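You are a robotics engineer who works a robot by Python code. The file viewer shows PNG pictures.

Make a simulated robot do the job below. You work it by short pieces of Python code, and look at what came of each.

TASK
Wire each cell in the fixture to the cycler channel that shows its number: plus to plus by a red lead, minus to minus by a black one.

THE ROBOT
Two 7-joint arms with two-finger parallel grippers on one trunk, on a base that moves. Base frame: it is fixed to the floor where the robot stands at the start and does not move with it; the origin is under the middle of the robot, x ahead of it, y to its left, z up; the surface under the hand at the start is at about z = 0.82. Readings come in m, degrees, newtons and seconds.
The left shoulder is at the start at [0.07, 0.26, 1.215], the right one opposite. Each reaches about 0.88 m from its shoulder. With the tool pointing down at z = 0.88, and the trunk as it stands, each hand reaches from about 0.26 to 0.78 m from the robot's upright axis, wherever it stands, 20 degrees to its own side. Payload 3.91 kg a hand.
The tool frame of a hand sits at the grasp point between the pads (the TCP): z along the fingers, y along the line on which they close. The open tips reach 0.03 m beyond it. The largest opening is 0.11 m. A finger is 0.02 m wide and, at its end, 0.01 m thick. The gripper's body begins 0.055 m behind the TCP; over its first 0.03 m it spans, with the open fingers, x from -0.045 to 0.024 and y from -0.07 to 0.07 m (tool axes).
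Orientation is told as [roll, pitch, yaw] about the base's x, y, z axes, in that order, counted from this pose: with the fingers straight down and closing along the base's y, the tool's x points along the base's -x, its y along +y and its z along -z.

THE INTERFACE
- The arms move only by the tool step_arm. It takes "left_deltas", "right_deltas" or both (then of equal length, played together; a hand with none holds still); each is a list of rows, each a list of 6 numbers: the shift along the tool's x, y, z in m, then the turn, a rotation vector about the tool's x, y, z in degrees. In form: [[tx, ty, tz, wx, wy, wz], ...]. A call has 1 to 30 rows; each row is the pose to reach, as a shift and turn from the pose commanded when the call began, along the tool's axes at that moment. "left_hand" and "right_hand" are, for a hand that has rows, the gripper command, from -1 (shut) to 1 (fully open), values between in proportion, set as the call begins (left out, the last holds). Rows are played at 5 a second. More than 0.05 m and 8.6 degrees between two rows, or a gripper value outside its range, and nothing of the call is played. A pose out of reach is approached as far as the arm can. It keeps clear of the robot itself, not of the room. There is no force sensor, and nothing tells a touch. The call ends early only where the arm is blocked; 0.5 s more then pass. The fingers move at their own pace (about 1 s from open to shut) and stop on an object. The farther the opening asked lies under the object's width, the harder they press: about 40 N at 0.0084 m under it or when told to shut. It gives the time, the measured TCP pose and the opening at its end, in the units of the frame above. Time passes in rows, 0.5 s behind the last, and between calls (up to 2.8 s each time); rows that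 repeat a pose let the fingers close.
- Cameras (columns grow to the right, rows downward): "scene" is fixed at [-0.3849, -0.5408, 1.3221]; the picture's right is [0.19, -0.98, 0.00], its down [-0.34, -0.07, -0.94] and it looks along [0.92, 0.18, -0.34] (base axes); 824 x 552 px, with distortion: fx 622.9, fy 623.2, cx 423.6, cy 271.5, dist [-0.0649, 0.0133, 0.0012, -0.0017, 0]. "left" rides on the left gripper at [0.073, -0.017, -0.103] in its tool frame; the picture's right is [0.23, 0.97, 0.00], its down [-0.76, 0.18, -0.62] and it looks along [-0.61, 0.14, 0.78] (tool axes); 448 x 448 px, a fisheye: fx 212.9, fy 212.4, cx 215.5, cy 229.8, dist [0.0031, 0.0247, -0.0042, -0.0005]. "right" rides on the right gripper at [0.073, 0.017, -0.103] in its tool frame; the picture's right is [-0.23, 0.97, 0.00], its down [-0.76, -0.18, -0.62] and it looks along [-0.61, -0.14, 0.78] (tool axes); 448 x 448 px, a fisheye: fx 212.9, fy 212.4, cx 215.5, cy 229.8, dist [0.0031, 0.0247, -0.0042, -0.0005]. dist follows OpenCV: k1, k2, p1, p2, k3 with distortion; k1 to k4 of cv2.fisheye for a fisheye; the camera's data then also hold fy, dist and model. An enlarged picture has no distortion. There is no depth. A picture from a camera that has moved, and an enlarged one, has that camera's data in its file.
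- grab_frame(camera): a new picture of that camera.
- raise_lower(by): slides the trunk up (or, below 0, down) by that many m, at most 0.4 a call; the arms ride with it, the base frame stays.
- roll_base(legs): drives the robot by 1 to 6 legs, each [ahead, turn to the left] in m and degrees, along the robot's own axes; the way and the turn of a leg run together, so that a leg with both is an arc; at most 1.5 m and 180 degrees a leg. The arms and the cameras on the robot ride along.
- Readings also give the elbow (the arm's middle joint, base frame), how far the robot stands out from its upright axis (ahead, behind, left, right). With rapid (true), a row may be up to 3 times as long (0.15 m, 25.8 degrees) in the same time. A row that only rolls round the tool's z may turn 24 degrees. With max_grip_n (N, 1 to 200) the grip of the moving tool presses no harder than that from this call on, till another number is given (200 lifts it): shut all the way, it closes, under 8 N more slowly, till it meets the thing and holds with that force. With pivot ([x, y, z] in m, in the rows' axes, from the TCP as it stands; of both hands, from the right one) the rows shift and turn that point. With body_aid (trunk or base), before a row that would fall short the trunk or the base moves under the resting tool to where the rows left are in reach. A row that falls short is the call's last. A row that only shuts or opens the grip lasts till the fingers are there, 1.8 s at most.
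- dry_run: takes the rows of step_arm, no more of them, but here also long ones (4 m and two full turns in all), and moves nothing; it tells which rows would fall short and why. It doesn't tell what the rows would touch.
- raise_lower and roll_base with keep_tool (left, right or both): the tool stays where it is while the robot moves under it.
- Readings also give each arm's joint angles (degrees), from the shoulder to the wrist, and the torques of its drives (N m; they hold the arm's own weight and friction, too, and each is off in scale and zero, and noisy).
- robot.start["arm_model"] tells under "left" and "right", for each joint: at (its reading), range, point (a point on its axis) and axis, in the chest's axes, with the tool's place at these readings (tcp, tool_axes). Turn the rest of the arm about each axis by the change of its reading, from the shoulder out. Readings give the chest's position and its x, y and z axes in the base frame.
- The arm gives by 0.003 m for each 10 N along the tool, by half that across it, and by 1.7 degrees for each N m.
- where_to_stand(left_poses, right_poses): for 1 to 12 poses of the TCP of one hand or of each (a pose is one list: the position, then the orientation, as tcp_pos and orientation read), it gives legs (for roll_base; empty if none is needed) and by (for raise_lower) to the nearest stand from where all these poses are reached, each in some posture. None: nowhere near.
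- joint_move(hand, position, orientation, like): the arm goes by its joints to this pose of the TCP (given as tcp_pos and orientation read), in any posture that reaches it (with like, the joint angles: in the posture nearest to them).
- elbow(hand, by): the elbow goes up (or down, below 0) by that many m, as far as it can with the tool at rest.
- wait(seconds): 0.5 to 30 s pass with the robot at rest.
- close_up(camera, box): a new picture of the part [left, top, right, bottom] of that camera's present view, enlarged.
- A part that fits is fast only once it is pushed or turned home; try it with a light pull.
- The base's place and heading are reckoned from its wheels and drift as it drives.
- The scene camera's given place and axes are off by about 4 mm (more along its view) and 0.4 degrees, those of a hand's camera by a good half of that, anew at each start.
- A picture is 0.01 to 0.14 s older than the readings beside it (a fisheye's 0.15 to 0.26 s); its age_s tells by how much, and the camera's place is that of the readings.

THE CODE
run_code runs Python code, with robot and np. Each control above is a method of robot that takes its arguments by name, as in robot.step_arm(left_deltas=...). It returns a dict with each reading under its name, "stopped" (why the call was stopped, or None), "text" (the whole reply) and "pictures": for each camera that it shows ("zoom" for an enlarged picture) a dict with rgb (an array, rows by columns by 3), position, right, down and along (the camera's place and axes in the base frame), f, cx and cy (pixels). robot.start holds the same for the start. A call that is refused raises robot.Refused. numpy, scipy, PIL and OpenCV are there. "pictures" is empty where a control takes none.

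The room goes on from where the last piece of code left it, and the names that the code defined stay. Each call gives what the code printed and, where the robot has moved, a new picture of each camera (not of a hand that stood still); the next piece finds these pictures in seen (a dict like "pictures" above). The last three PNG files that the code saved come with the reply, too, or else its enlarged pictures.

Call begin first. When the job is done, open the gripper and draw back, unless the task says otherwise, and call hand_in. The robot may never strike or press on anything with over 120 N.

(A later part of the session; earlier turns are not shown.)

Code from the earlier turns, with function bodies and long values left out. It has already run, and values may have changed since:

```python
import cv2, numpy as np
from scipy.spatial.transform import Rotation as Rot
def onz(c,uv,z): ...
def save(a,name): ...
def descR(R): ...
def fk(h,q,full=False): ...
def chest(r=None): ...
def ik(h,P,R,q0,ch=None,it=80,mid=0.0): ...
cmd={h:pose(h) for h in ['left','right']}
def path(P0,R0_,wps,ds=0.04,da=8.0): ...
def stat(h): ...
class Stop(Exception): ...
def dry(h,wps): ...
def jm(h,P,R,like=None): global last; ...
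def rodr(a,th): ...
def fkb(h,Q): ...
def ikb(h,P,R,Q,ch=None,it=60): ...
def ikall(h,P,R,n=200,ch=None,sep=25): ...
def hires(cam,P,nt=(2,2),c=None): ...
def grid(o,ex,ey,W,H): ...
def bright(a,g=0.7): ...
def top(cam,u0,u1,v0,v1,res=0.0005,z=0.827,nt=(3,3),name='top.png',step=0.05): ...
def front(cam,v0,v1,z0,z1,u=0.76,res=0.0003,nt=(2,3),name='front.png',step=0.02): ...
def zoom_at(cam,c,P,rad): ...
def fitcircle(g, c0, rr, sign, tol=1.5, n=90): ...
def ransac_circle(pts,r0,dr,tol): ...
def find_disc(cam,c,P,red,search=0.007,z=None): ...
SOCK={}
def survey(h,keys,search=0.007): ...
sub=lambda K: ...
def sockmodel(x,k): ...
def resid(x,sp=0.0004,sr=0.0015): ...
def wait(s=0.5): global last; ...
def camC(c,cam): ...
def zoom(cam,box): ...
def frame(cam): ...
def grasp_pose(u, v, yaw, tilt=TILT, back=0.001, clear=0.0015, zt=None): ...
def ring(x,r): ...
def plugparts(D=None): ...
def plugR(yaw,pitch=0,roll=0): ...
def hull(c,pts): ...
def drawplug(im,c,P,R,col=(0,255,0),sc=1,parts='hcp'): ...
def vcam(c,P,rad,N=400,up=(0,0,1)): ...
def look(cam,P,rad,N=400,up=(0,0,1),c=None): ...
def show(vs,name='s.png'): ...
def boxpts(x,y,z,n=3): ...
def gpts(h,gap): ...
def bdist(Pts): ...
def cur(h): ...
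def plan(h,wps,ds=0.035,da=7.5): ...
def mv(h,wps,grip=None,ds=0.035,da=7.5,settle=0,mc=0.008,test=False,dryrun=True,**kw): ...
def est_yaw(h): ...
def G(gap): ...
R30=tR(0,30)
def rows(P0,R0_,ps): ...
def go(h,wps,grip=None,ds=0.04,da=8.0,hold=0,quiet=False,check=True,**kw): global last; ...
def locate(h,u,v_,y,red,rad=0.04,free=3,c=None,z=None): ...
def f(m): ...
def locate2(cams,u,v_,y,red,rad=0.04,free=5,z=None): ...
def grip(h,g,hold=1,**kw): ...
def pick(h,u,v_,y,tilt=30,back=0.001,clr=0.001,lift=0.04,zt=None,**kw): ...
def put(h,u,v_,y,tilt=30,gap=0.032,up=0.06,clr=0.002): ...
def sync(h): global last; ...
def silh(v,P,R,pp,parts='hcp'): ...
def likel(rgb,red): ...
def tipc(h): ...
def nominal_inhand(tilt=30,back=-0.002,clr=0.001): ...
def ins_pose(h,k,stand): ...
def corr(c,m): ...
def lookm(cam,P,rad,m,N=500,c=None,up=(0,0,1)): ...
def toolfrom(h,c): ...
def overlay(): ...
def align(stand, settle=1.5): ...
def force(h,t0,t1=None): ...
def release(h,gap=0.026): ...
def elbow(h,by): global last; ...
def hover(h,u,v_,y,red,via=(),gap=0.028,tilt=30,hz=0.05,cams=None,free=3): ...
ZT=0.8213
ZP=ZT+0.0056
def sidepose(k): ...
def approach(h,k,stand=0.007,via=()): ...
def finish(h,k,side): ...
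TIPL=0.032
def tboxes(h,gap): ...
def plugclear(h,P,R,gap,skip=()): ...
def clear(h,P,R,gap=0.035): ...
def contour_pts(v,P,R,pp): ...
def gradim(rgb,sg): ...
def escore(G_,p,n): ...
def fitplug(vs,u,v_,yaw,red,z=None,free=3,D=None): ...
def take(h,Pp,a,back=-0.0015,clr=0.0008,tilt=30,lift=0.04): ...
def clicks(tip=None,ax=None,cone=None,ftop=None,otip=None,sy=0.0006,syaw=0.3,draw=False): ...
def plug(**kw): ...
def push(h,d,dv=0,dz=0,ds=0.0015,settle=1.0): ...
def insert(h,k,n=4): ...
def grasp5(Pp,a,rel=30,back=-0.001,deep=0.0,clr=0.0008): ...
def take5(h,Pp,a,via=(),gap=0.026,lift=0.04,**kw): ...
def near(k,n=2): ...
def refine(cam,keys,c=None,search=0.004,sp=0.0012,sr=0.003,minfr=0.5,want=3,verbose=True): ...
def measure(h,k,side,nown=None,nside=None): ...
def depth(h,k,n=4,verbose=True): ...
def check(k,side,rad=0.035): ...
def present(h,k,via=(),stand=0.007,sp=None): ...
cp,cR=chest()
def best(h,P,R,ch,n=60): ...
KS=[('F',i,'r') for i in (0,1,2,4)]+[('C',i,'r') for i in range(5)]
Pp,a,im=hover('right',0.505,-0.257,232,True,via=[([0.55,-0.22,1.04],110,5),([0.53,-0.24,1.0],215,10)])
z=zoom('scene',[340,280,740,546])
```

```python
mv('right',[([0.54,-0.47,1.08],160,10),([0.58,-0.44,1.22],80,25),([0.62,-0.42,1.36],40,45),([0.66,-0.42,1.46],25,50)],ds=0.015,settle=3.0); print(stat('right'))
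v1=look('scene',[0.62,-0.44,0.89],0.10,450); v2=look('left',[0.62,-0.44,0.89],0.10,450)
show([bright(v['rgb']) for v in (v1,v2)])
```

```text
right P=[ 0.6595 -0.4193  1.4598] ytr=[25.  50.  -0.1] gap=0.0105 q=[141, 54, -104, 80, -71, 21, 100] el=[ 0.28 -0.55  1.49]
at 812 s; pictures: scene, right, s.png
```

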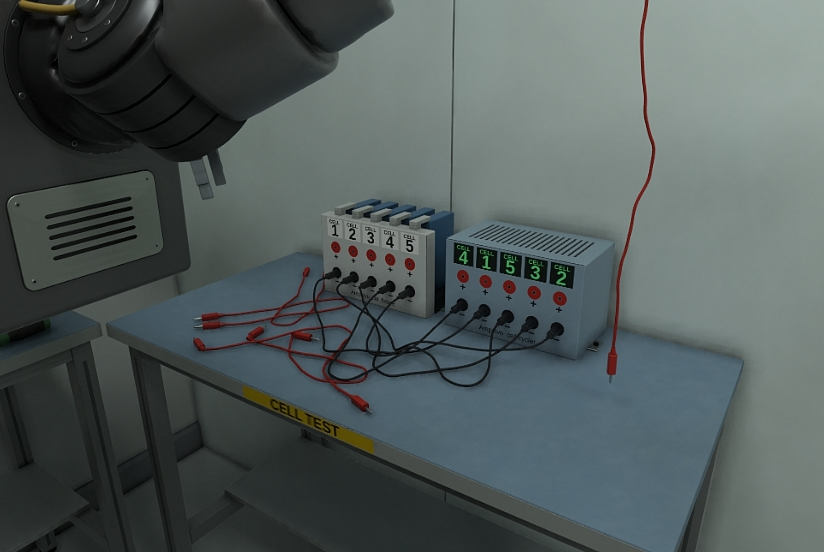

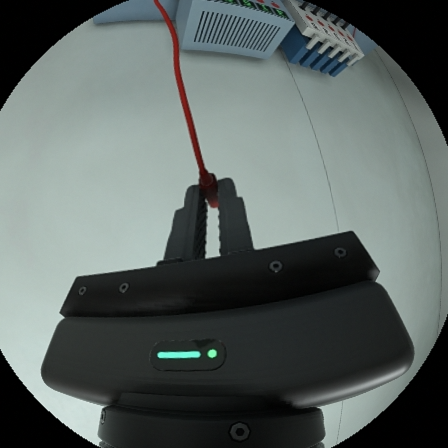

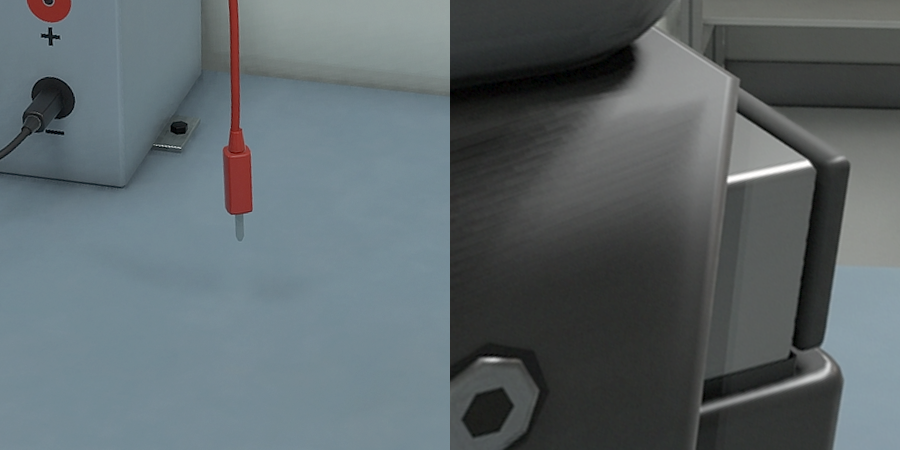

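```python
T=onz(v1,(240,241),1.46-0.594); print(T)
d=np.array([0.68,-0.50,ZT])-T; P=cmd['right'][0]+d; print(P)
mv('right',[(P+[0,0,0.015],25,50)],ds=0.008,settle=1.5)
mv('right',[(P+[0,0.01,0.0],25,50),(P+[0,0.07,-0.012],30,50),(P+[-0.02,0.14,-0.06],40,50)],ds=0.008)
mv('right',[([0.66,-0.22,1.27],45,40),([0.65,-0.10,1.14],35,35),([0.65,-0.03,1.02],15,30)],ds=0.015,settle=1.0)
z=zoom('scene',[340,240,740,506]); save(bright(z['rgb']),'s2.png')
```

```text
[ 0.649  -0.4396  0.866 ]
[ 0.691  -0.4804  1.4153]
at 831 s; pictures: scene, right, s2.png
```

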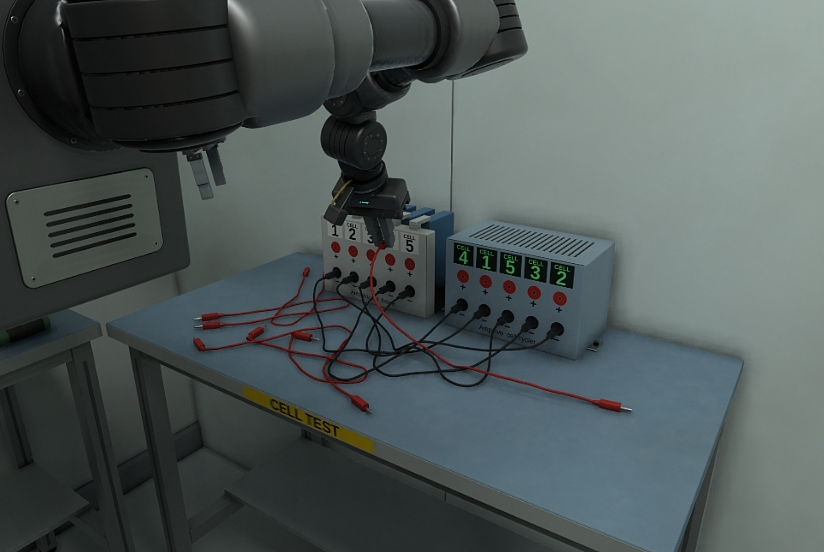

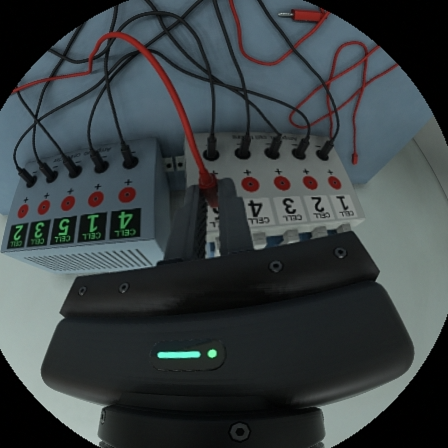

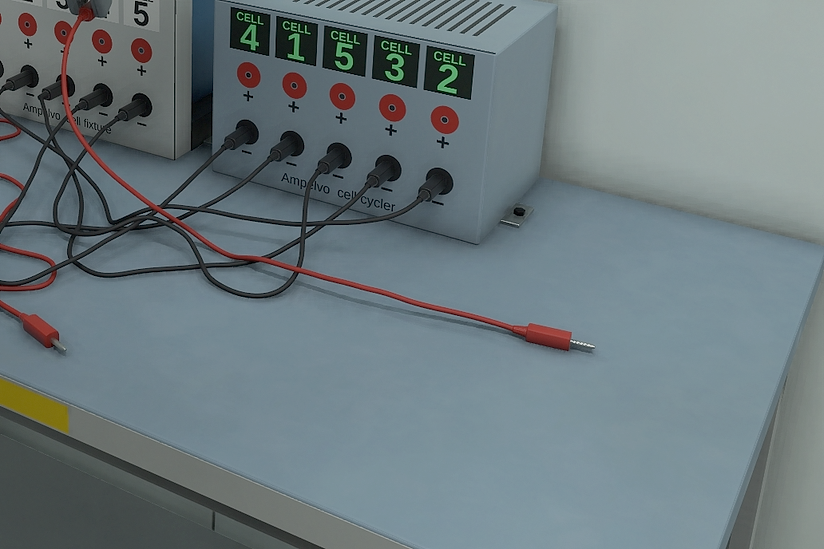

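```python
def present(h,k,via=(),stand=0.007,sp=None):
    v=SOCK[k][1]; s='left' if h=='right' else 'right'; z=1.0+0.04*(k[2]=='r')
    w=sp or (([0.62,min(v-0.21,-0.06),z],70,25) if s=='right' else ([0.62,max(v+0.21,0.0),z],-70,25))
    approach(h,k,stand=stand,via=via)
    sync(s); mv(s,[w],grip=1,settle=1.5)
    measure(h,k,s)
k=('F',4,'r'); present('right',k)
```

```text
right P=[ 0.71   -0.0086  0.9546] ytr=[ 0.4 29.8  0.1] gap=0.0105 q=[84, -1, -104, 66, -62, -28, 154] el=[ 0.49 -0.22  1.26]
right discs ['F3r', 'F2r', 'C0r'] corr [-0.6 -0.4  0.2  0.4 -0.8  0.2] res 0.4
left discs ['F4r', 'F3r', 'F2r'] corr [ 0.4  0.1 -1.1 -0.9 -1.   0.6] res 0.3
tool-cmd [-0.3 -0.7  1.4] [ 0.31 30.    0.12] tip-sock [-7.3 -0.6  1.3]
at 838 s; pictures: scene, right, left, s.png
```

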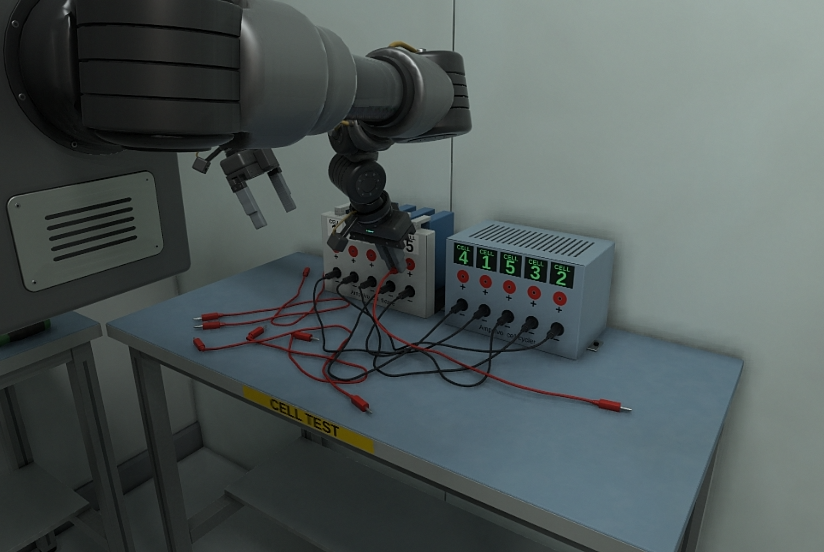

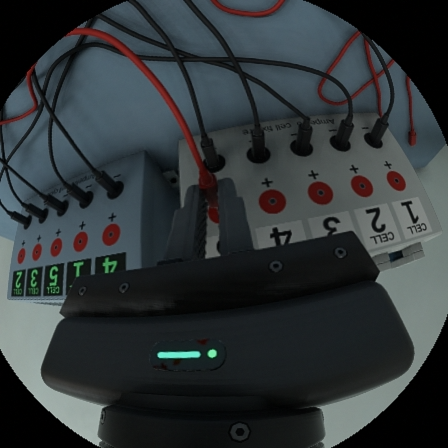

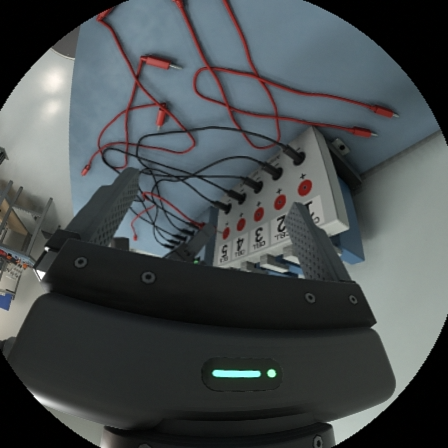

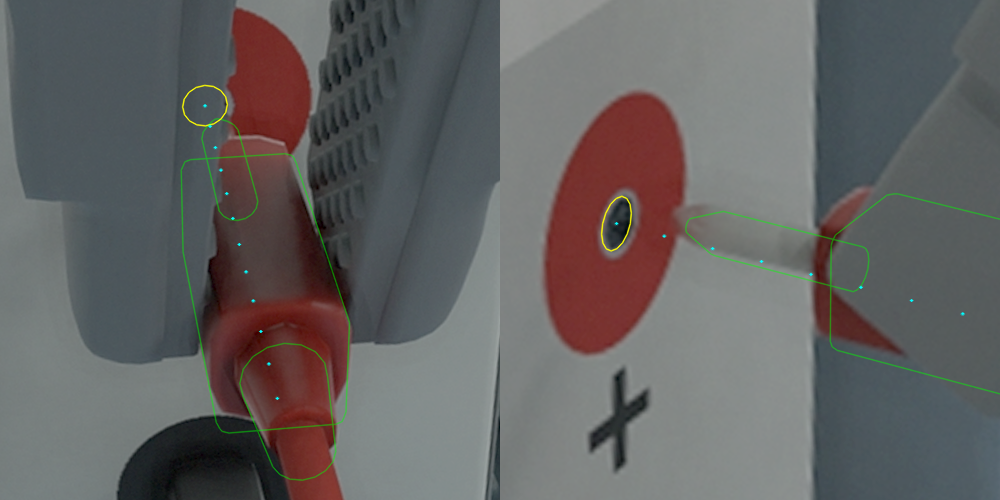

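```python
plug(tip=(674,216),ax=(808,252),cone=(302,435),ftop=136)
```

```text
dx [-1.7  -0.16  0.48 -0.07  0.01] res [-0.1  0.3 -0.4 -0.2  0.1  0.1 -0.3 -0.3  0.1 -0.   0. ] p [-0.6  0.6 30.3]
tip-sock [-5.63 -0.69  1.74] yaw,pitch [ 0.3 -0.1]
tip mm [[-1.9, 0.2, 0.0], [4.8, -0.7, -0.3], [9.8, -0.7, -0.3], [17.7, -0.6, -0.4]] lag [4.]
seated 17.7, after light pull 17.7 (pull 1.1 mm)
at 856 s; pictures: scene, right, s.png
```

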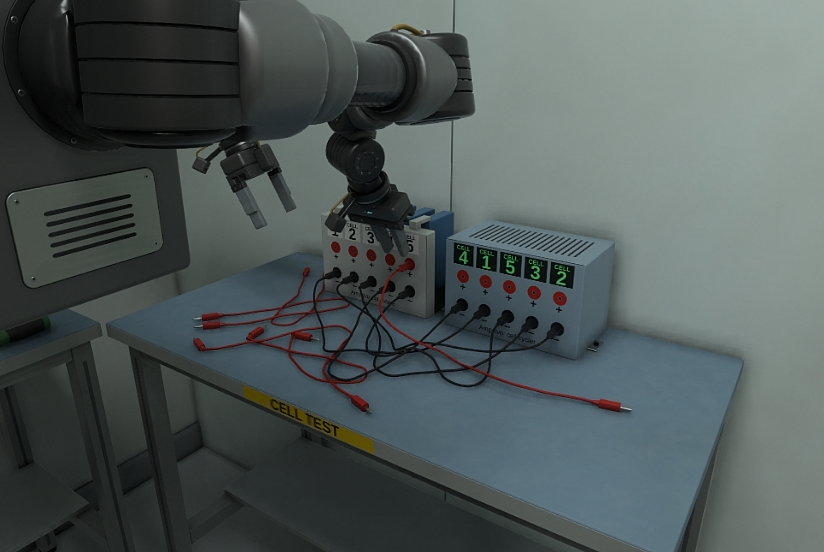

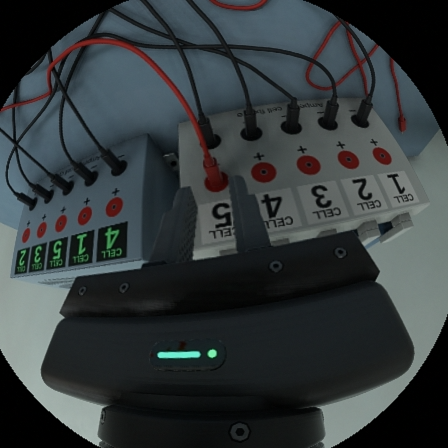

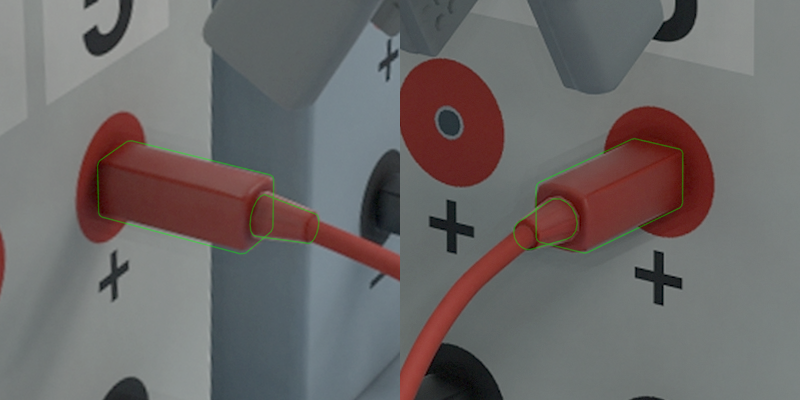

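```python
def guess(cam,uv_tail,uv_tip,c=None):
    c=c or frame(cam); A=onz(c,uv_tail,ZP); B=onz(c,uv_tip,ZP); d=(B-A)/np.linalg.norm(B-A); P=B-d*TIPL
    return P[0],P[1],np.degrees(np.arctan2(d[1],d[0]))
g=guess('scene',(593,402),(632,410)); print(g)
Pp,a,im0=locate2(['scene'],*g,True,free=3)
mv('right',[([0.66,-0.12,1.02],5,35),([0.68,-0.36,0.97],0,40)],grip=G(0.028)); elbow('right',-0.25)
Pp,a,im=hover('right',Pp[0],Pp[1],a[0],True,via=[([0.66,-0.46,0.95],-30,35)]); show([im0,im])
```

```text
(np.float64(0.6533867812464088), np.float64(-0.4392737089380724), np.float64(-79.23808586344767))
plug [ 0.6537 -0.4393  0.8269] [-81.2   0.    0. ] 1.73
right P=[ 0.677  -0.3602  0.9705] ytr=[ 0.1 39.9 -0.2] gap=0.0275 q=[30, 24, 4, 95, -79, -66, 78] el=[ 0.32 -0.41  1.02] None
right P=[ 0.6512 -0.4237  0.9042] ytr=[-81.3  30.1  -0.1] gap=0.0275 q=[33, 19, -6, 76, -40, -106, 116] el=[ 0.35 -0.38  1.02]
plug [ 0.6537 -0.4399  0.8269] [-79.7   0.    0. ] 1.21
at 866 s; pictures: scene, right, s.png
```

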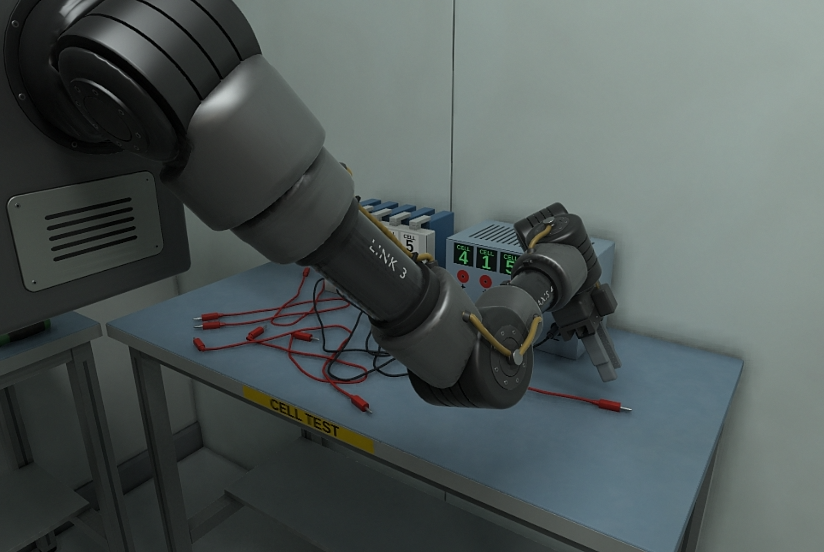

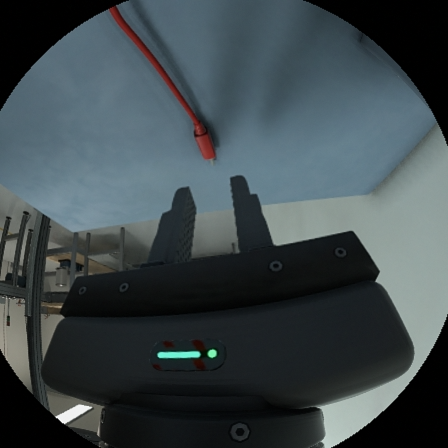

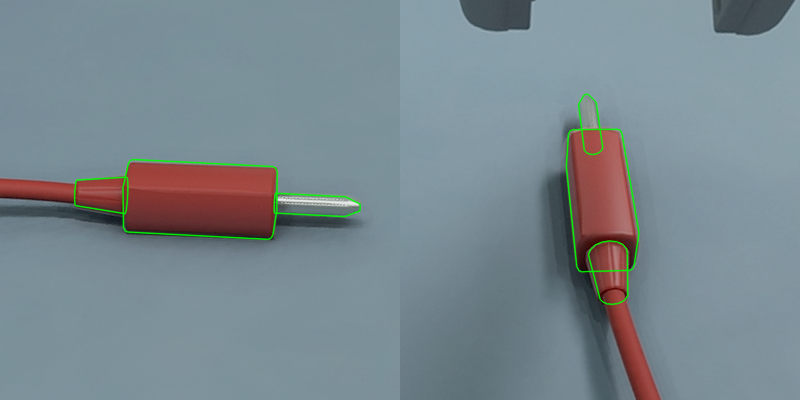

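```python
take('right',Pp,a,back=-0.001,clr=0.001)
k=('C',2,'r'); present('right',k,via=[([0.62,-0.38,0.98],-50,40),([0.63,-0.26,1.02],-10,45)])
```

```text
at [-0.0013 -0.0008  0.0019]
gap 0.0109
right P=[ 0.6496 -0.4268  0.8939] ytr=[-79.7  30.1  -0.1] gap=0.0109 q=[33, 20, -8, 76, -39, -104, 115] el=[ 0.34 -0.38  1.02]
right P=[ 0.7102 -0.2166  0.9527] ytr=[ 0.4 30.1 -0.2] gap=0.0109 q=[33, 1, 3, 87, -52, -89, 49] el=[ 0.35 -0.27  1.  ]
right discs ['C1r', 'C3r', 'C0r'] corr [-0.5  0.2  0.1 -0.6 -1.8 -1.1] res 0.4
left discs ['C2r', 'C1r', 'C0r'] corr [-0.8  0.1  0.2 -0.6 -1.6 -0.3] res 0.1
tool-cmd [-0.4 -0.1  0.4] [ 0.17 30.29 -0.14] tip-sock [-7.3 -0.2  0.6]
at 883 s; pictures: scene, right, left, s.png
```

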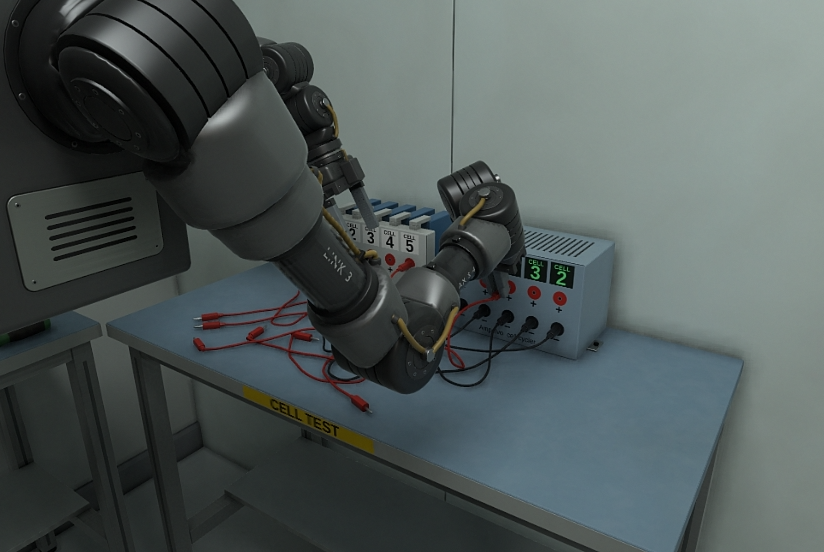

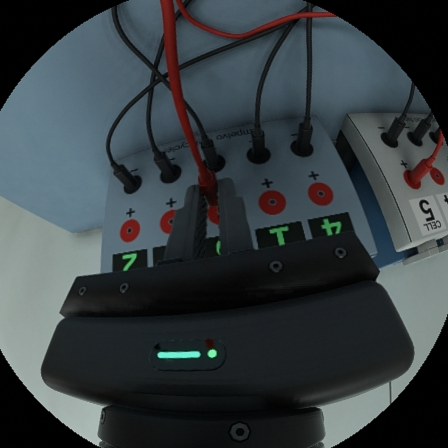

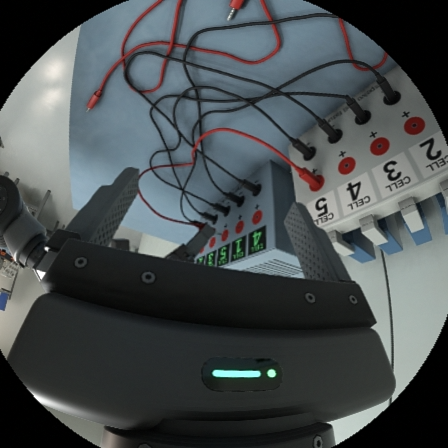

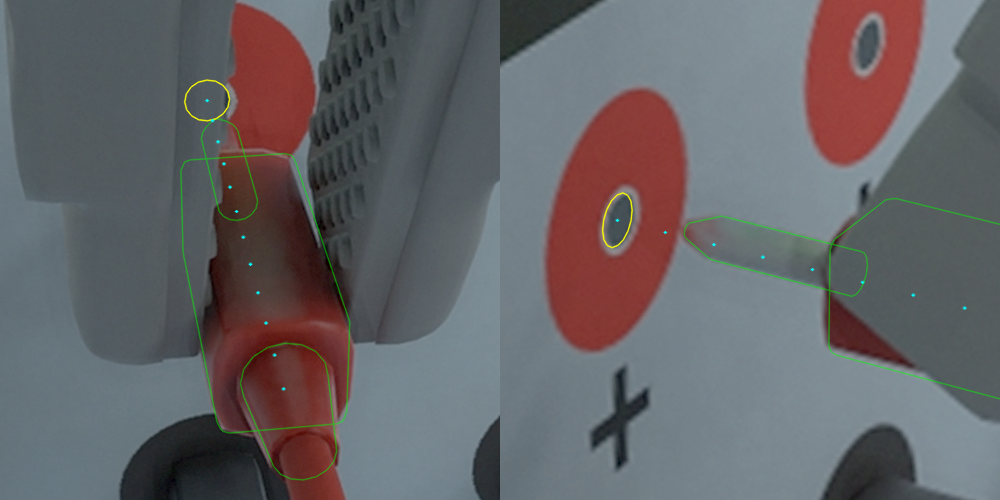

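```python
plug(tip=(683,230),ax=(815,264),cone=(305,452),ftop=150)
mv('right',[([0.68,-0.25,1.0],5,45)]); elbow('right',0.3)
mv('left',[([0.62,0.38,1.10],-40,10)])
mv('right',[([0.58,0.0,1.06],35,5)],grip=1,settle=1.2)
a=top('right',0.40,0.72,-0.28,0.30,res=0.0006,name='top.png',nt=(2,4),z=ZP)
```

```text
dx [-0.36 -0.17  0.53  0.16  0.02] res [ 0.1  0.   0.1 -0.1  0.1 -0.4 -0.3 -0.1  0.1  0.   0.1] p [ 0.7  0.6 30.4]
tip-sock [-6.69 -0.38  0.44] yaw,pitch [0.2 0.4]
tip mm [[-1.6, -0.2, 0.1], [4.9, -0.5, -0.5], [11.1, -0.4, -0.4], [17.1, -0.4, -0.4], [17.9, -0.4, -0.5]] lag [3.2 4.4]
seated 17.9, after light pull 17.9 (pull 1.3 mm)
right P=[ 0.6801 -0.2496  1.0001] ytr=[ 5.  45.2  0. ] gap=0.0257 q=[71, 44, -83, 106, -51, -48, 126] el=[ 0.4  -0.5   1.21] None
at 912 s; pictures: scene, right, left, s.png, top.png
```

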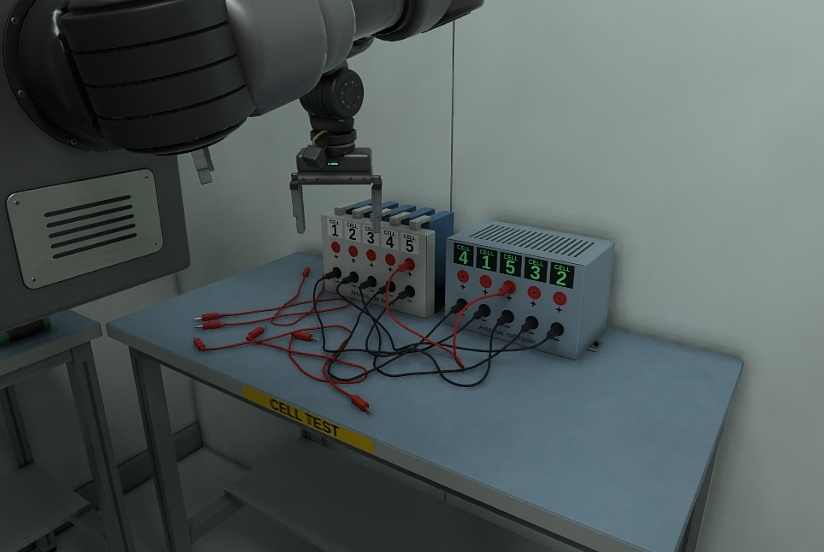

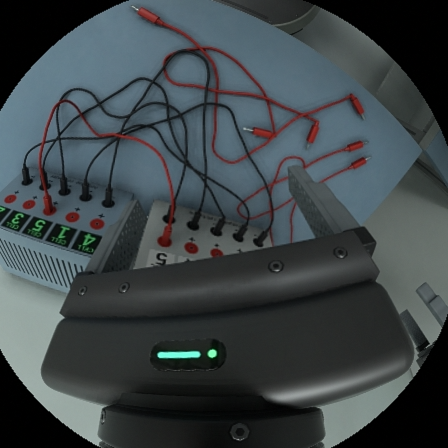

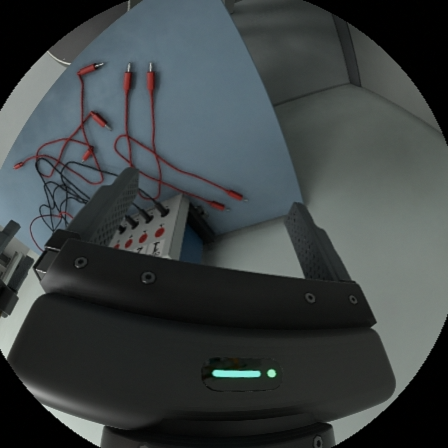

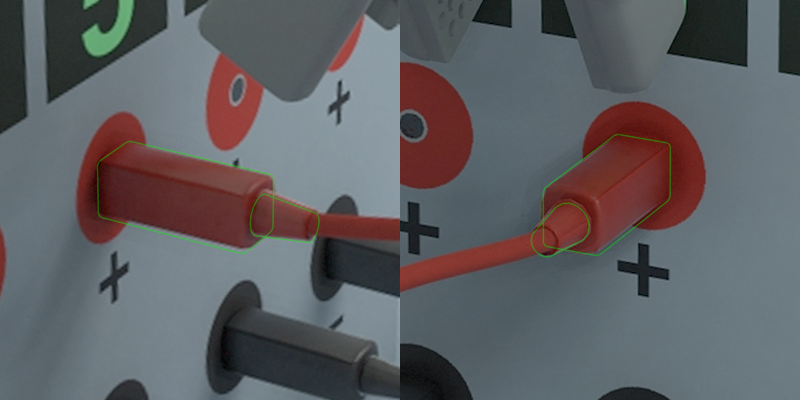

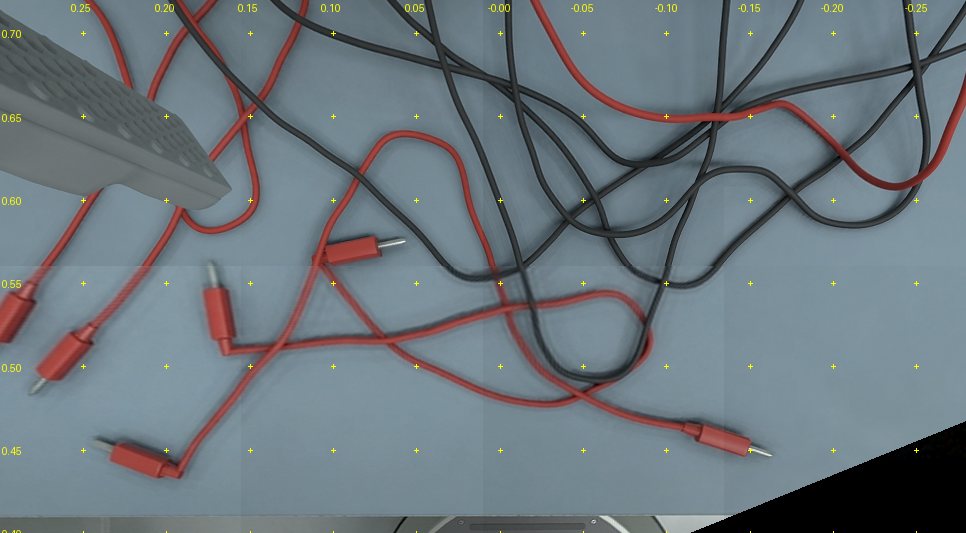

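```python
Pp,a,im=hover('right',0.443,0.214,72,True,via=[([0.48,0.14,1.0],70,25)]); show([im])
```

```text
right P=[0.4376 0.2002 0.9026] ytr=[71.9 29.9 -0.1] gap=0.0285 q=[81, -15, -116, 90, -40, -24, 116] el=[ 0.47 -0.13  1.23]
plug [0.4446 0.216  0.8269] [69.6  0.   0. ] 1.21
at 916 s; pictures: scene, right, s.png
```

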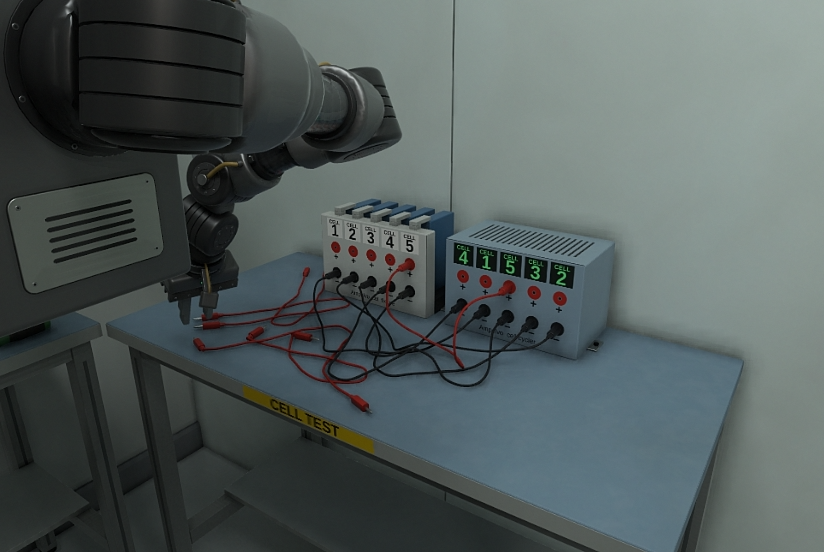

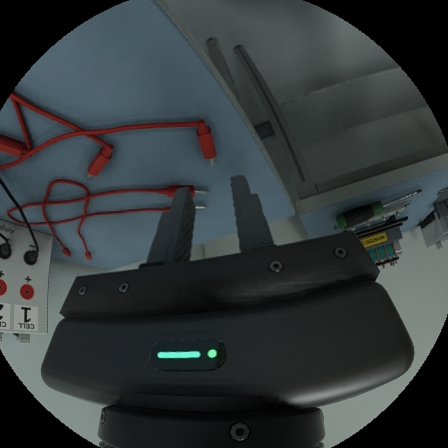

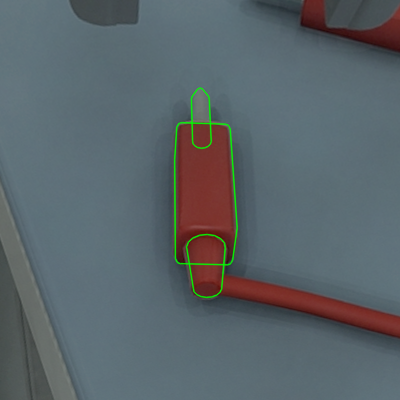

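```python
take('right',Pp,a,back=-0.001,clr=0.001)
mv('right',[([0.45,0.23,0.98],80,30),([0.47,0.22,1.15],85,35)],ds=0.012,settle=1.0)
z=zoom('scene',[170,210,470,430]); save(bright(z['rgb']),'s2.png')
```

```text
at [ 0.0001 -0.0012 -0.001 ]
gap 0.0107
right P=[0.4397 0.2024 0.8939] ytr=[69.4 29.9 -0.2] gap=0.0107 q=[76, -14, -112, 88, -44, -28, 114] el=[ 0.46 -0.13  1.2 ]
at 928 s; pictures: scene, right, s2.png
```

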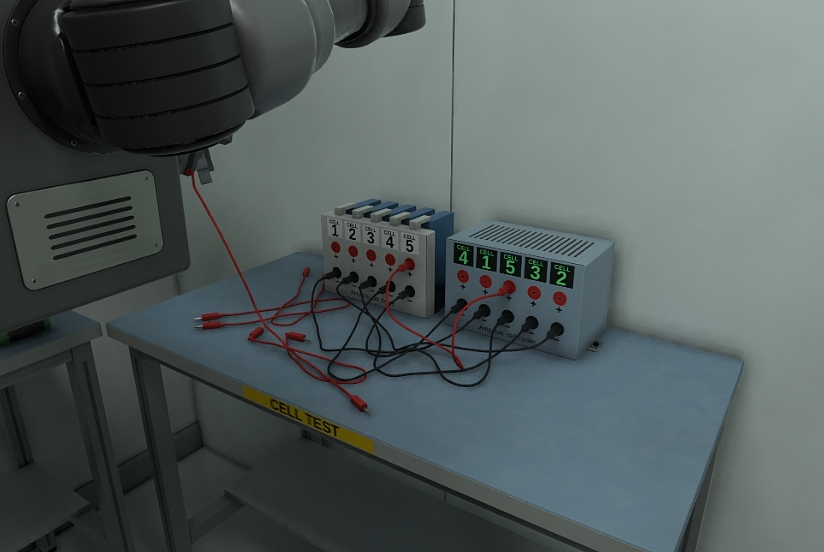

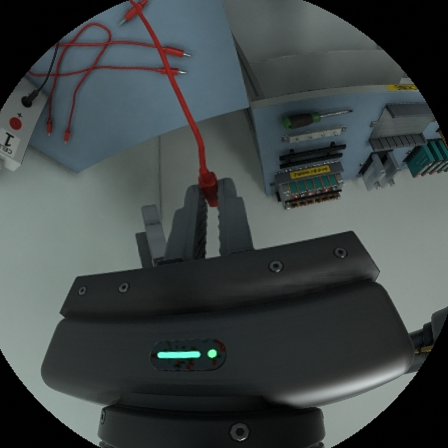

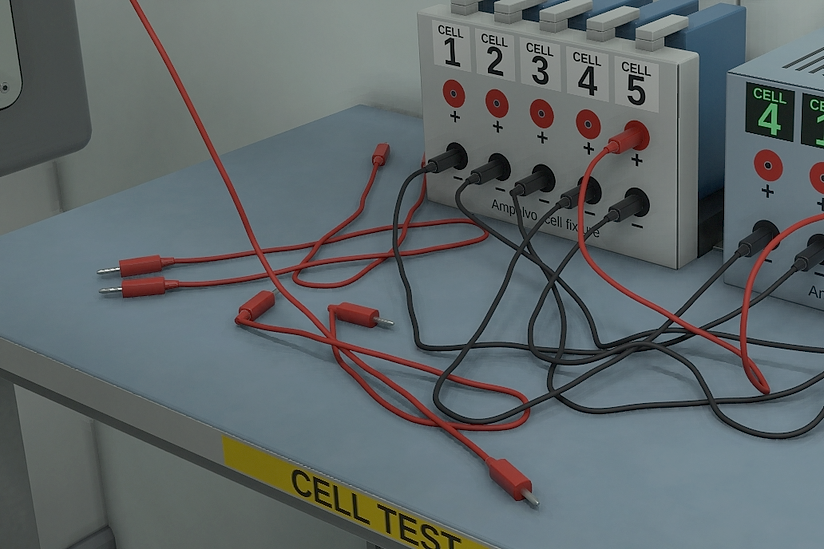

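```python
mv('right',[([0.49,0.17,1.28],85,42),([0.50,0.12,1.38],85,48)],ds=0.010,settle=1.0)
z=zoom('scene',[170,240,470,440]); save(bright(z['rgb']),'s2.png')
```

```text
at 935 s; pictures: scene, right, s2.png
```

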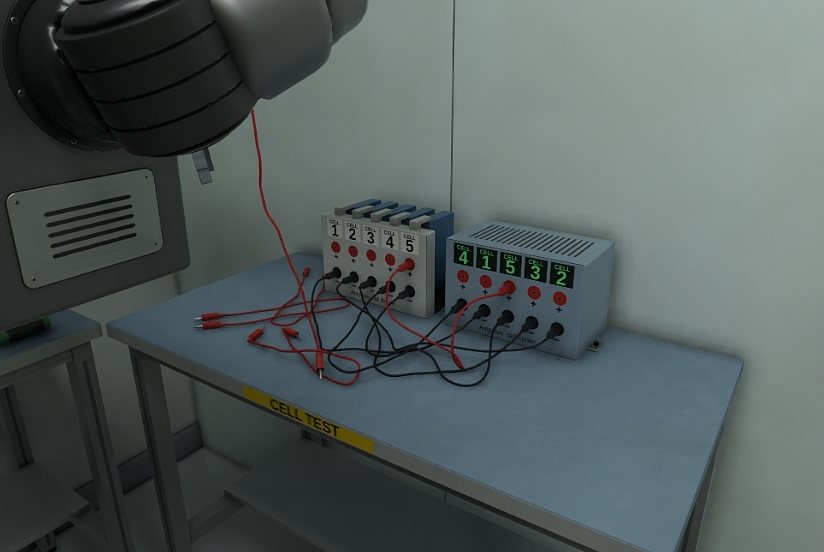

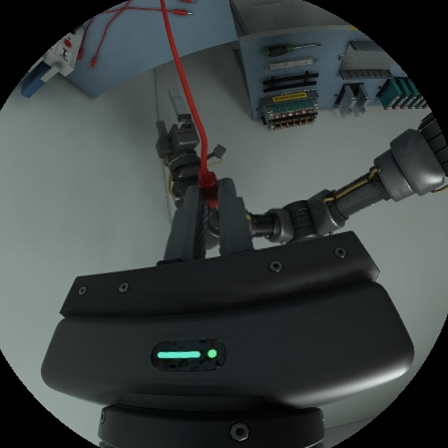

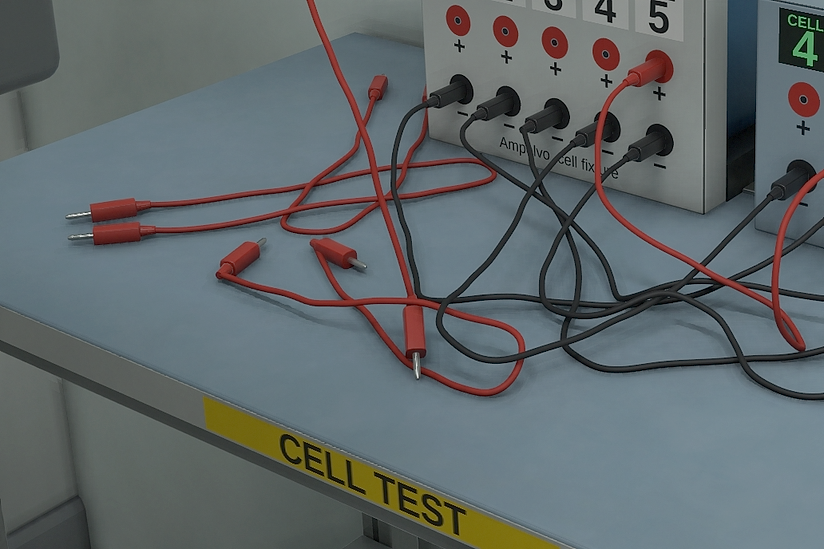

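```python
mv('right',[([0.53,0.14,1.43],85,50),([0.53,0.12,1.48],85,50)],ds=0.008,settle=2.0)
z=zoom('scene',[170,240,470,440]); save(bright(z['rgb']),'s2.png')
```

```text
at 941 s; pictures: scene, right, s2.png
```

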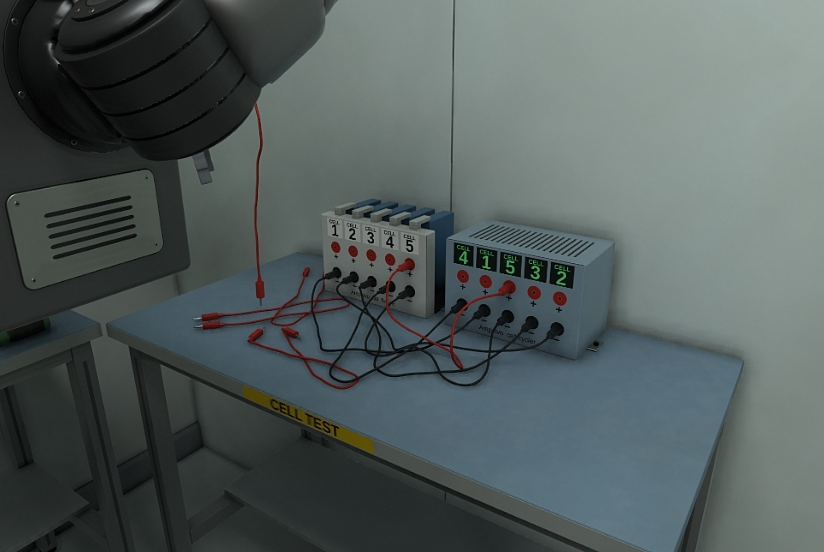

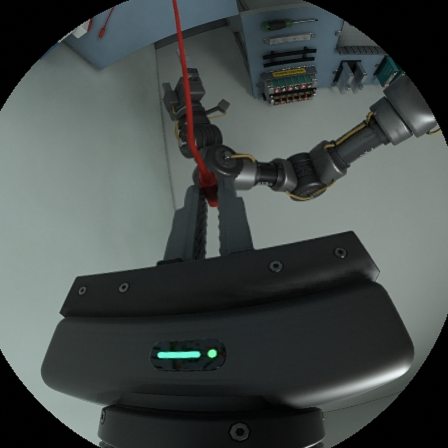

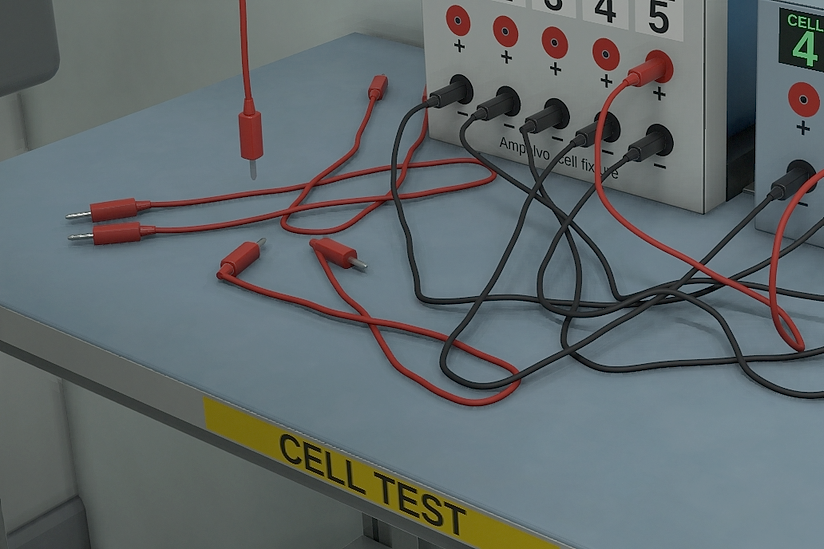

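```python
mv('right',[([0.50,0.05,1.51],80,52),([0.50,-0.38,1.50],60,55),([0.66,-0.46,1.46],25,50)],ds=0.012,settle=3.0); print(stat('right'))
v1=look('scene',[0.64,-0.48,0.89],0.10,450); show([bright(v1['rgb'])])
```

```text
right P=[ 0.6596 -0.4611  1.4613] ytr=[24.7 50.   0.1] gap=0.0107 q=[143, 55, -109, 73, -71, 25, 93] el=[ 0.28 -0.55  1.49]
at 960 s; pictures: scene, right, s.png
```

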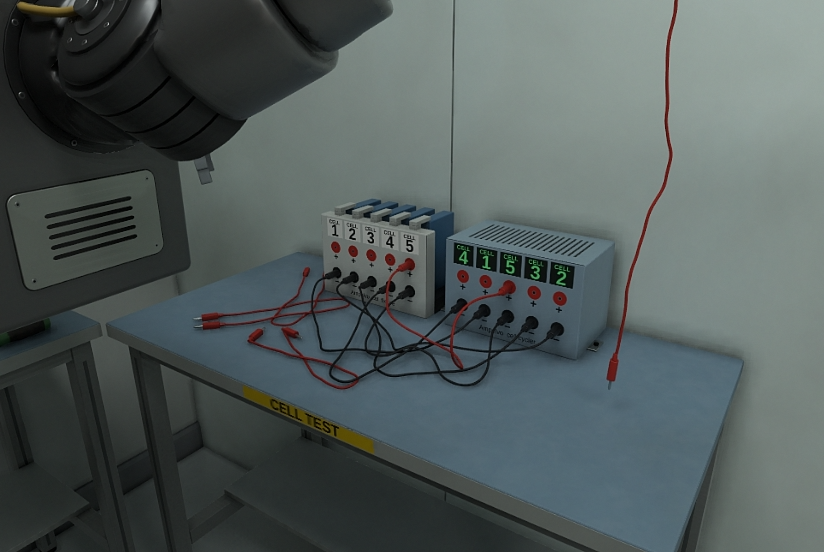

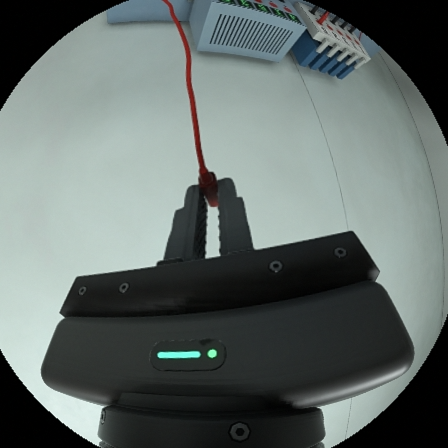

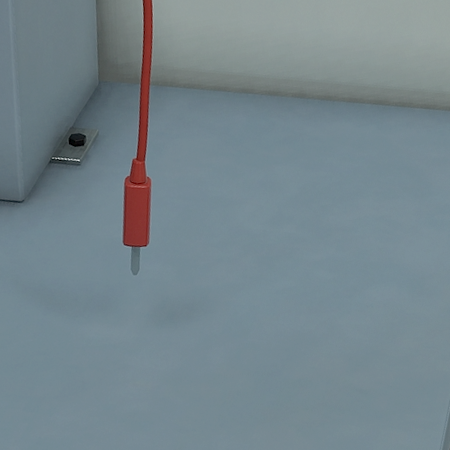

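```python
P=np.array([0.685,-0.49,1.415])
mv('right',[(P+[0,0,0.02],25,50)],ds=0.006,settle=6)
mv('right',[(P+[0,0.01,0.0],25,50),(P+[0,0.07,-0.012],30,50),(P+[-0.02,0.14,-0.06],40,50)],ds=0.008)
mv('right',[([0.66,-0.22,1.27],45,40),([0.65,-0.13,1.14],35,35),([0.66,-0.11,1.03],15,30)],ds=0.015,settle=1.0)
k=('C',0,'r'); present('right',k)
```

```text
right P=[ 0.7106 -0.1249  0.9546] ytr=[ 0.3 29.9  0.1] gap=0.0107 q=[88, 15, -112, 81, -55, -26, 155] el=[ 0.5  -0.33  1.29]
right discs ['C1r', 'C2r', 'C3r'] corr [ 0.4  0.3 -0.6 -0.6 -0.5 -0.8] res 0.3
left discs ['C0r', 'C0k', 'F4r'] corr [-0.  -0.9  0.2 -2.3 -0.4 -0. ] res 0.5
tool-cmd [ 0.2 -0.6  0.7] [ 0.22 29.91  0.07] tip-sock [-6.9 -0.6  0.6]
at 991 s; pictures: scene, right, left, s.png
```

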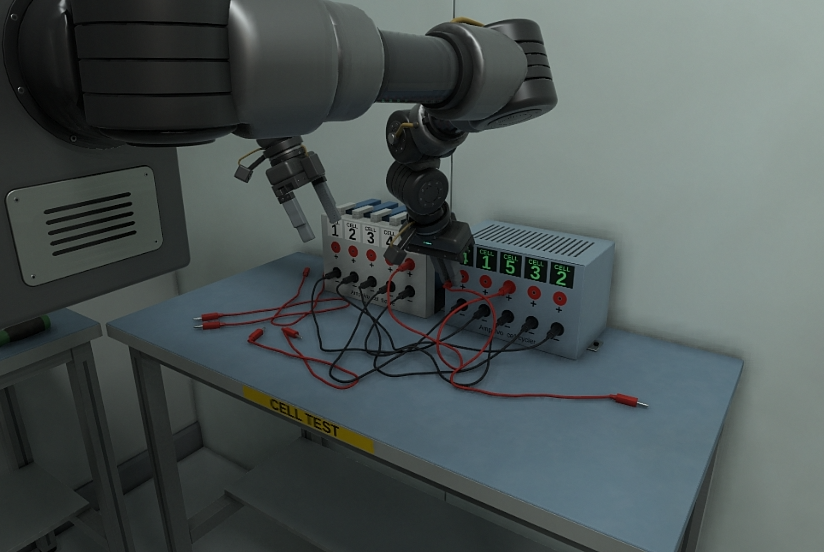

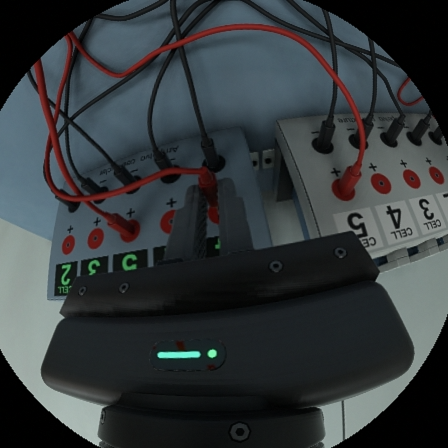

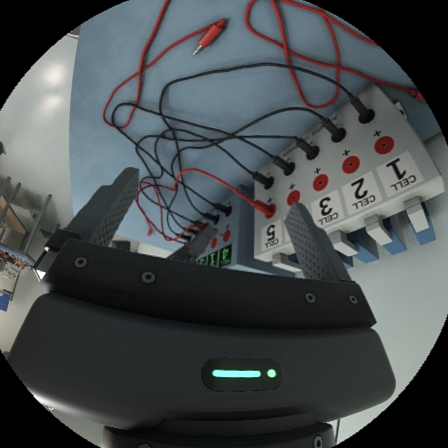

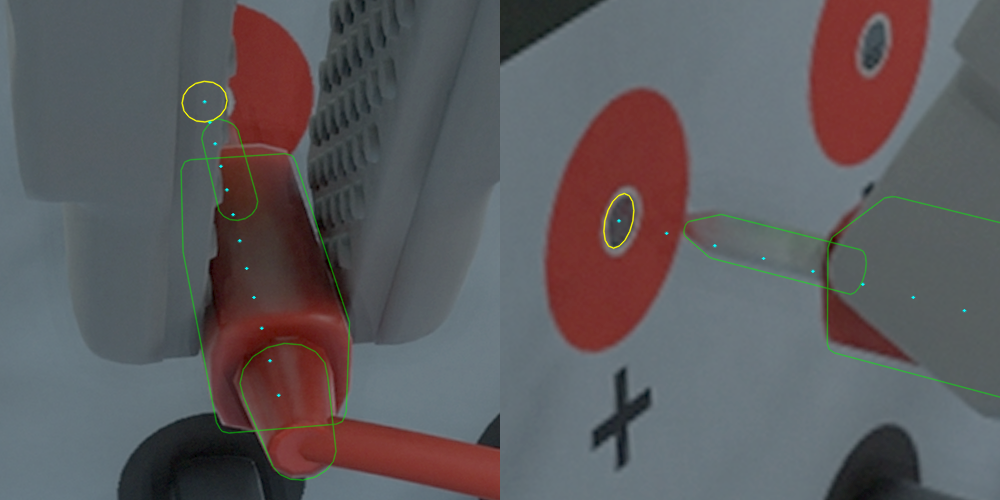

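```python
plug(tip=(681,224),ax=(815,259),cone=(298,450),ftop=145)
g=guess('scene',(609,397),(648,407)); print(g)
Pp,a,im0=locate2(['scene'],*g,True,free=3)
Pp,a,im=hover('right',Pp[0],Pp[1],a[0]%360,True,via=[([0.65,-0.14,1.06],15,25),([0.58,-0.3,1.08],120,5),([0.62,-0.44,1.02],240,5),([0.65,-0.45,0.97],270,15)]); show([im0,im],'s2.png')
```

```text
dx [-0.55  0.21  0.14  0.46 -0.03] res [ 0.  -0.   0.2  0.2  0.  -0.3  0.4 -0.1  0.   0.  -0.1] p [ 0.5  1.  30. ]
tip-sock [-6.33 -0.41  1.03] yaw,pitch [0.2 0.4]
tip mm [[-1.9, -0.4, 0.1], [4.1, -0.0, -0.1], [10.9, -0.1, -0.2], [17.4, -0.2, -0.5]] lag [4.]
seated 17.4, after light pull 17.0 (pull 1.0 mm)
(np.float64(0.6775408425814184), np.float64(-0.45619784993216816), np.float64(-85.37496072125396))
plug [ 0.6815 -0.456   0.8269] [-86.   0.   0.] 1.74
right P=[ 0.6788 -0.4419  0.9057] ytr=[-86.1  30.   -0.2] gap=0.0277 q=[85, 21, -131, 51, -70, -4, -147] el=[ 0.48 -0.37  1.26]
plug [ 0.6807 -0.4579  0.8269] [275.4   0.    0. ] 1.21
at 1017 s; pictures: scene, right, s.png, s2.png
```

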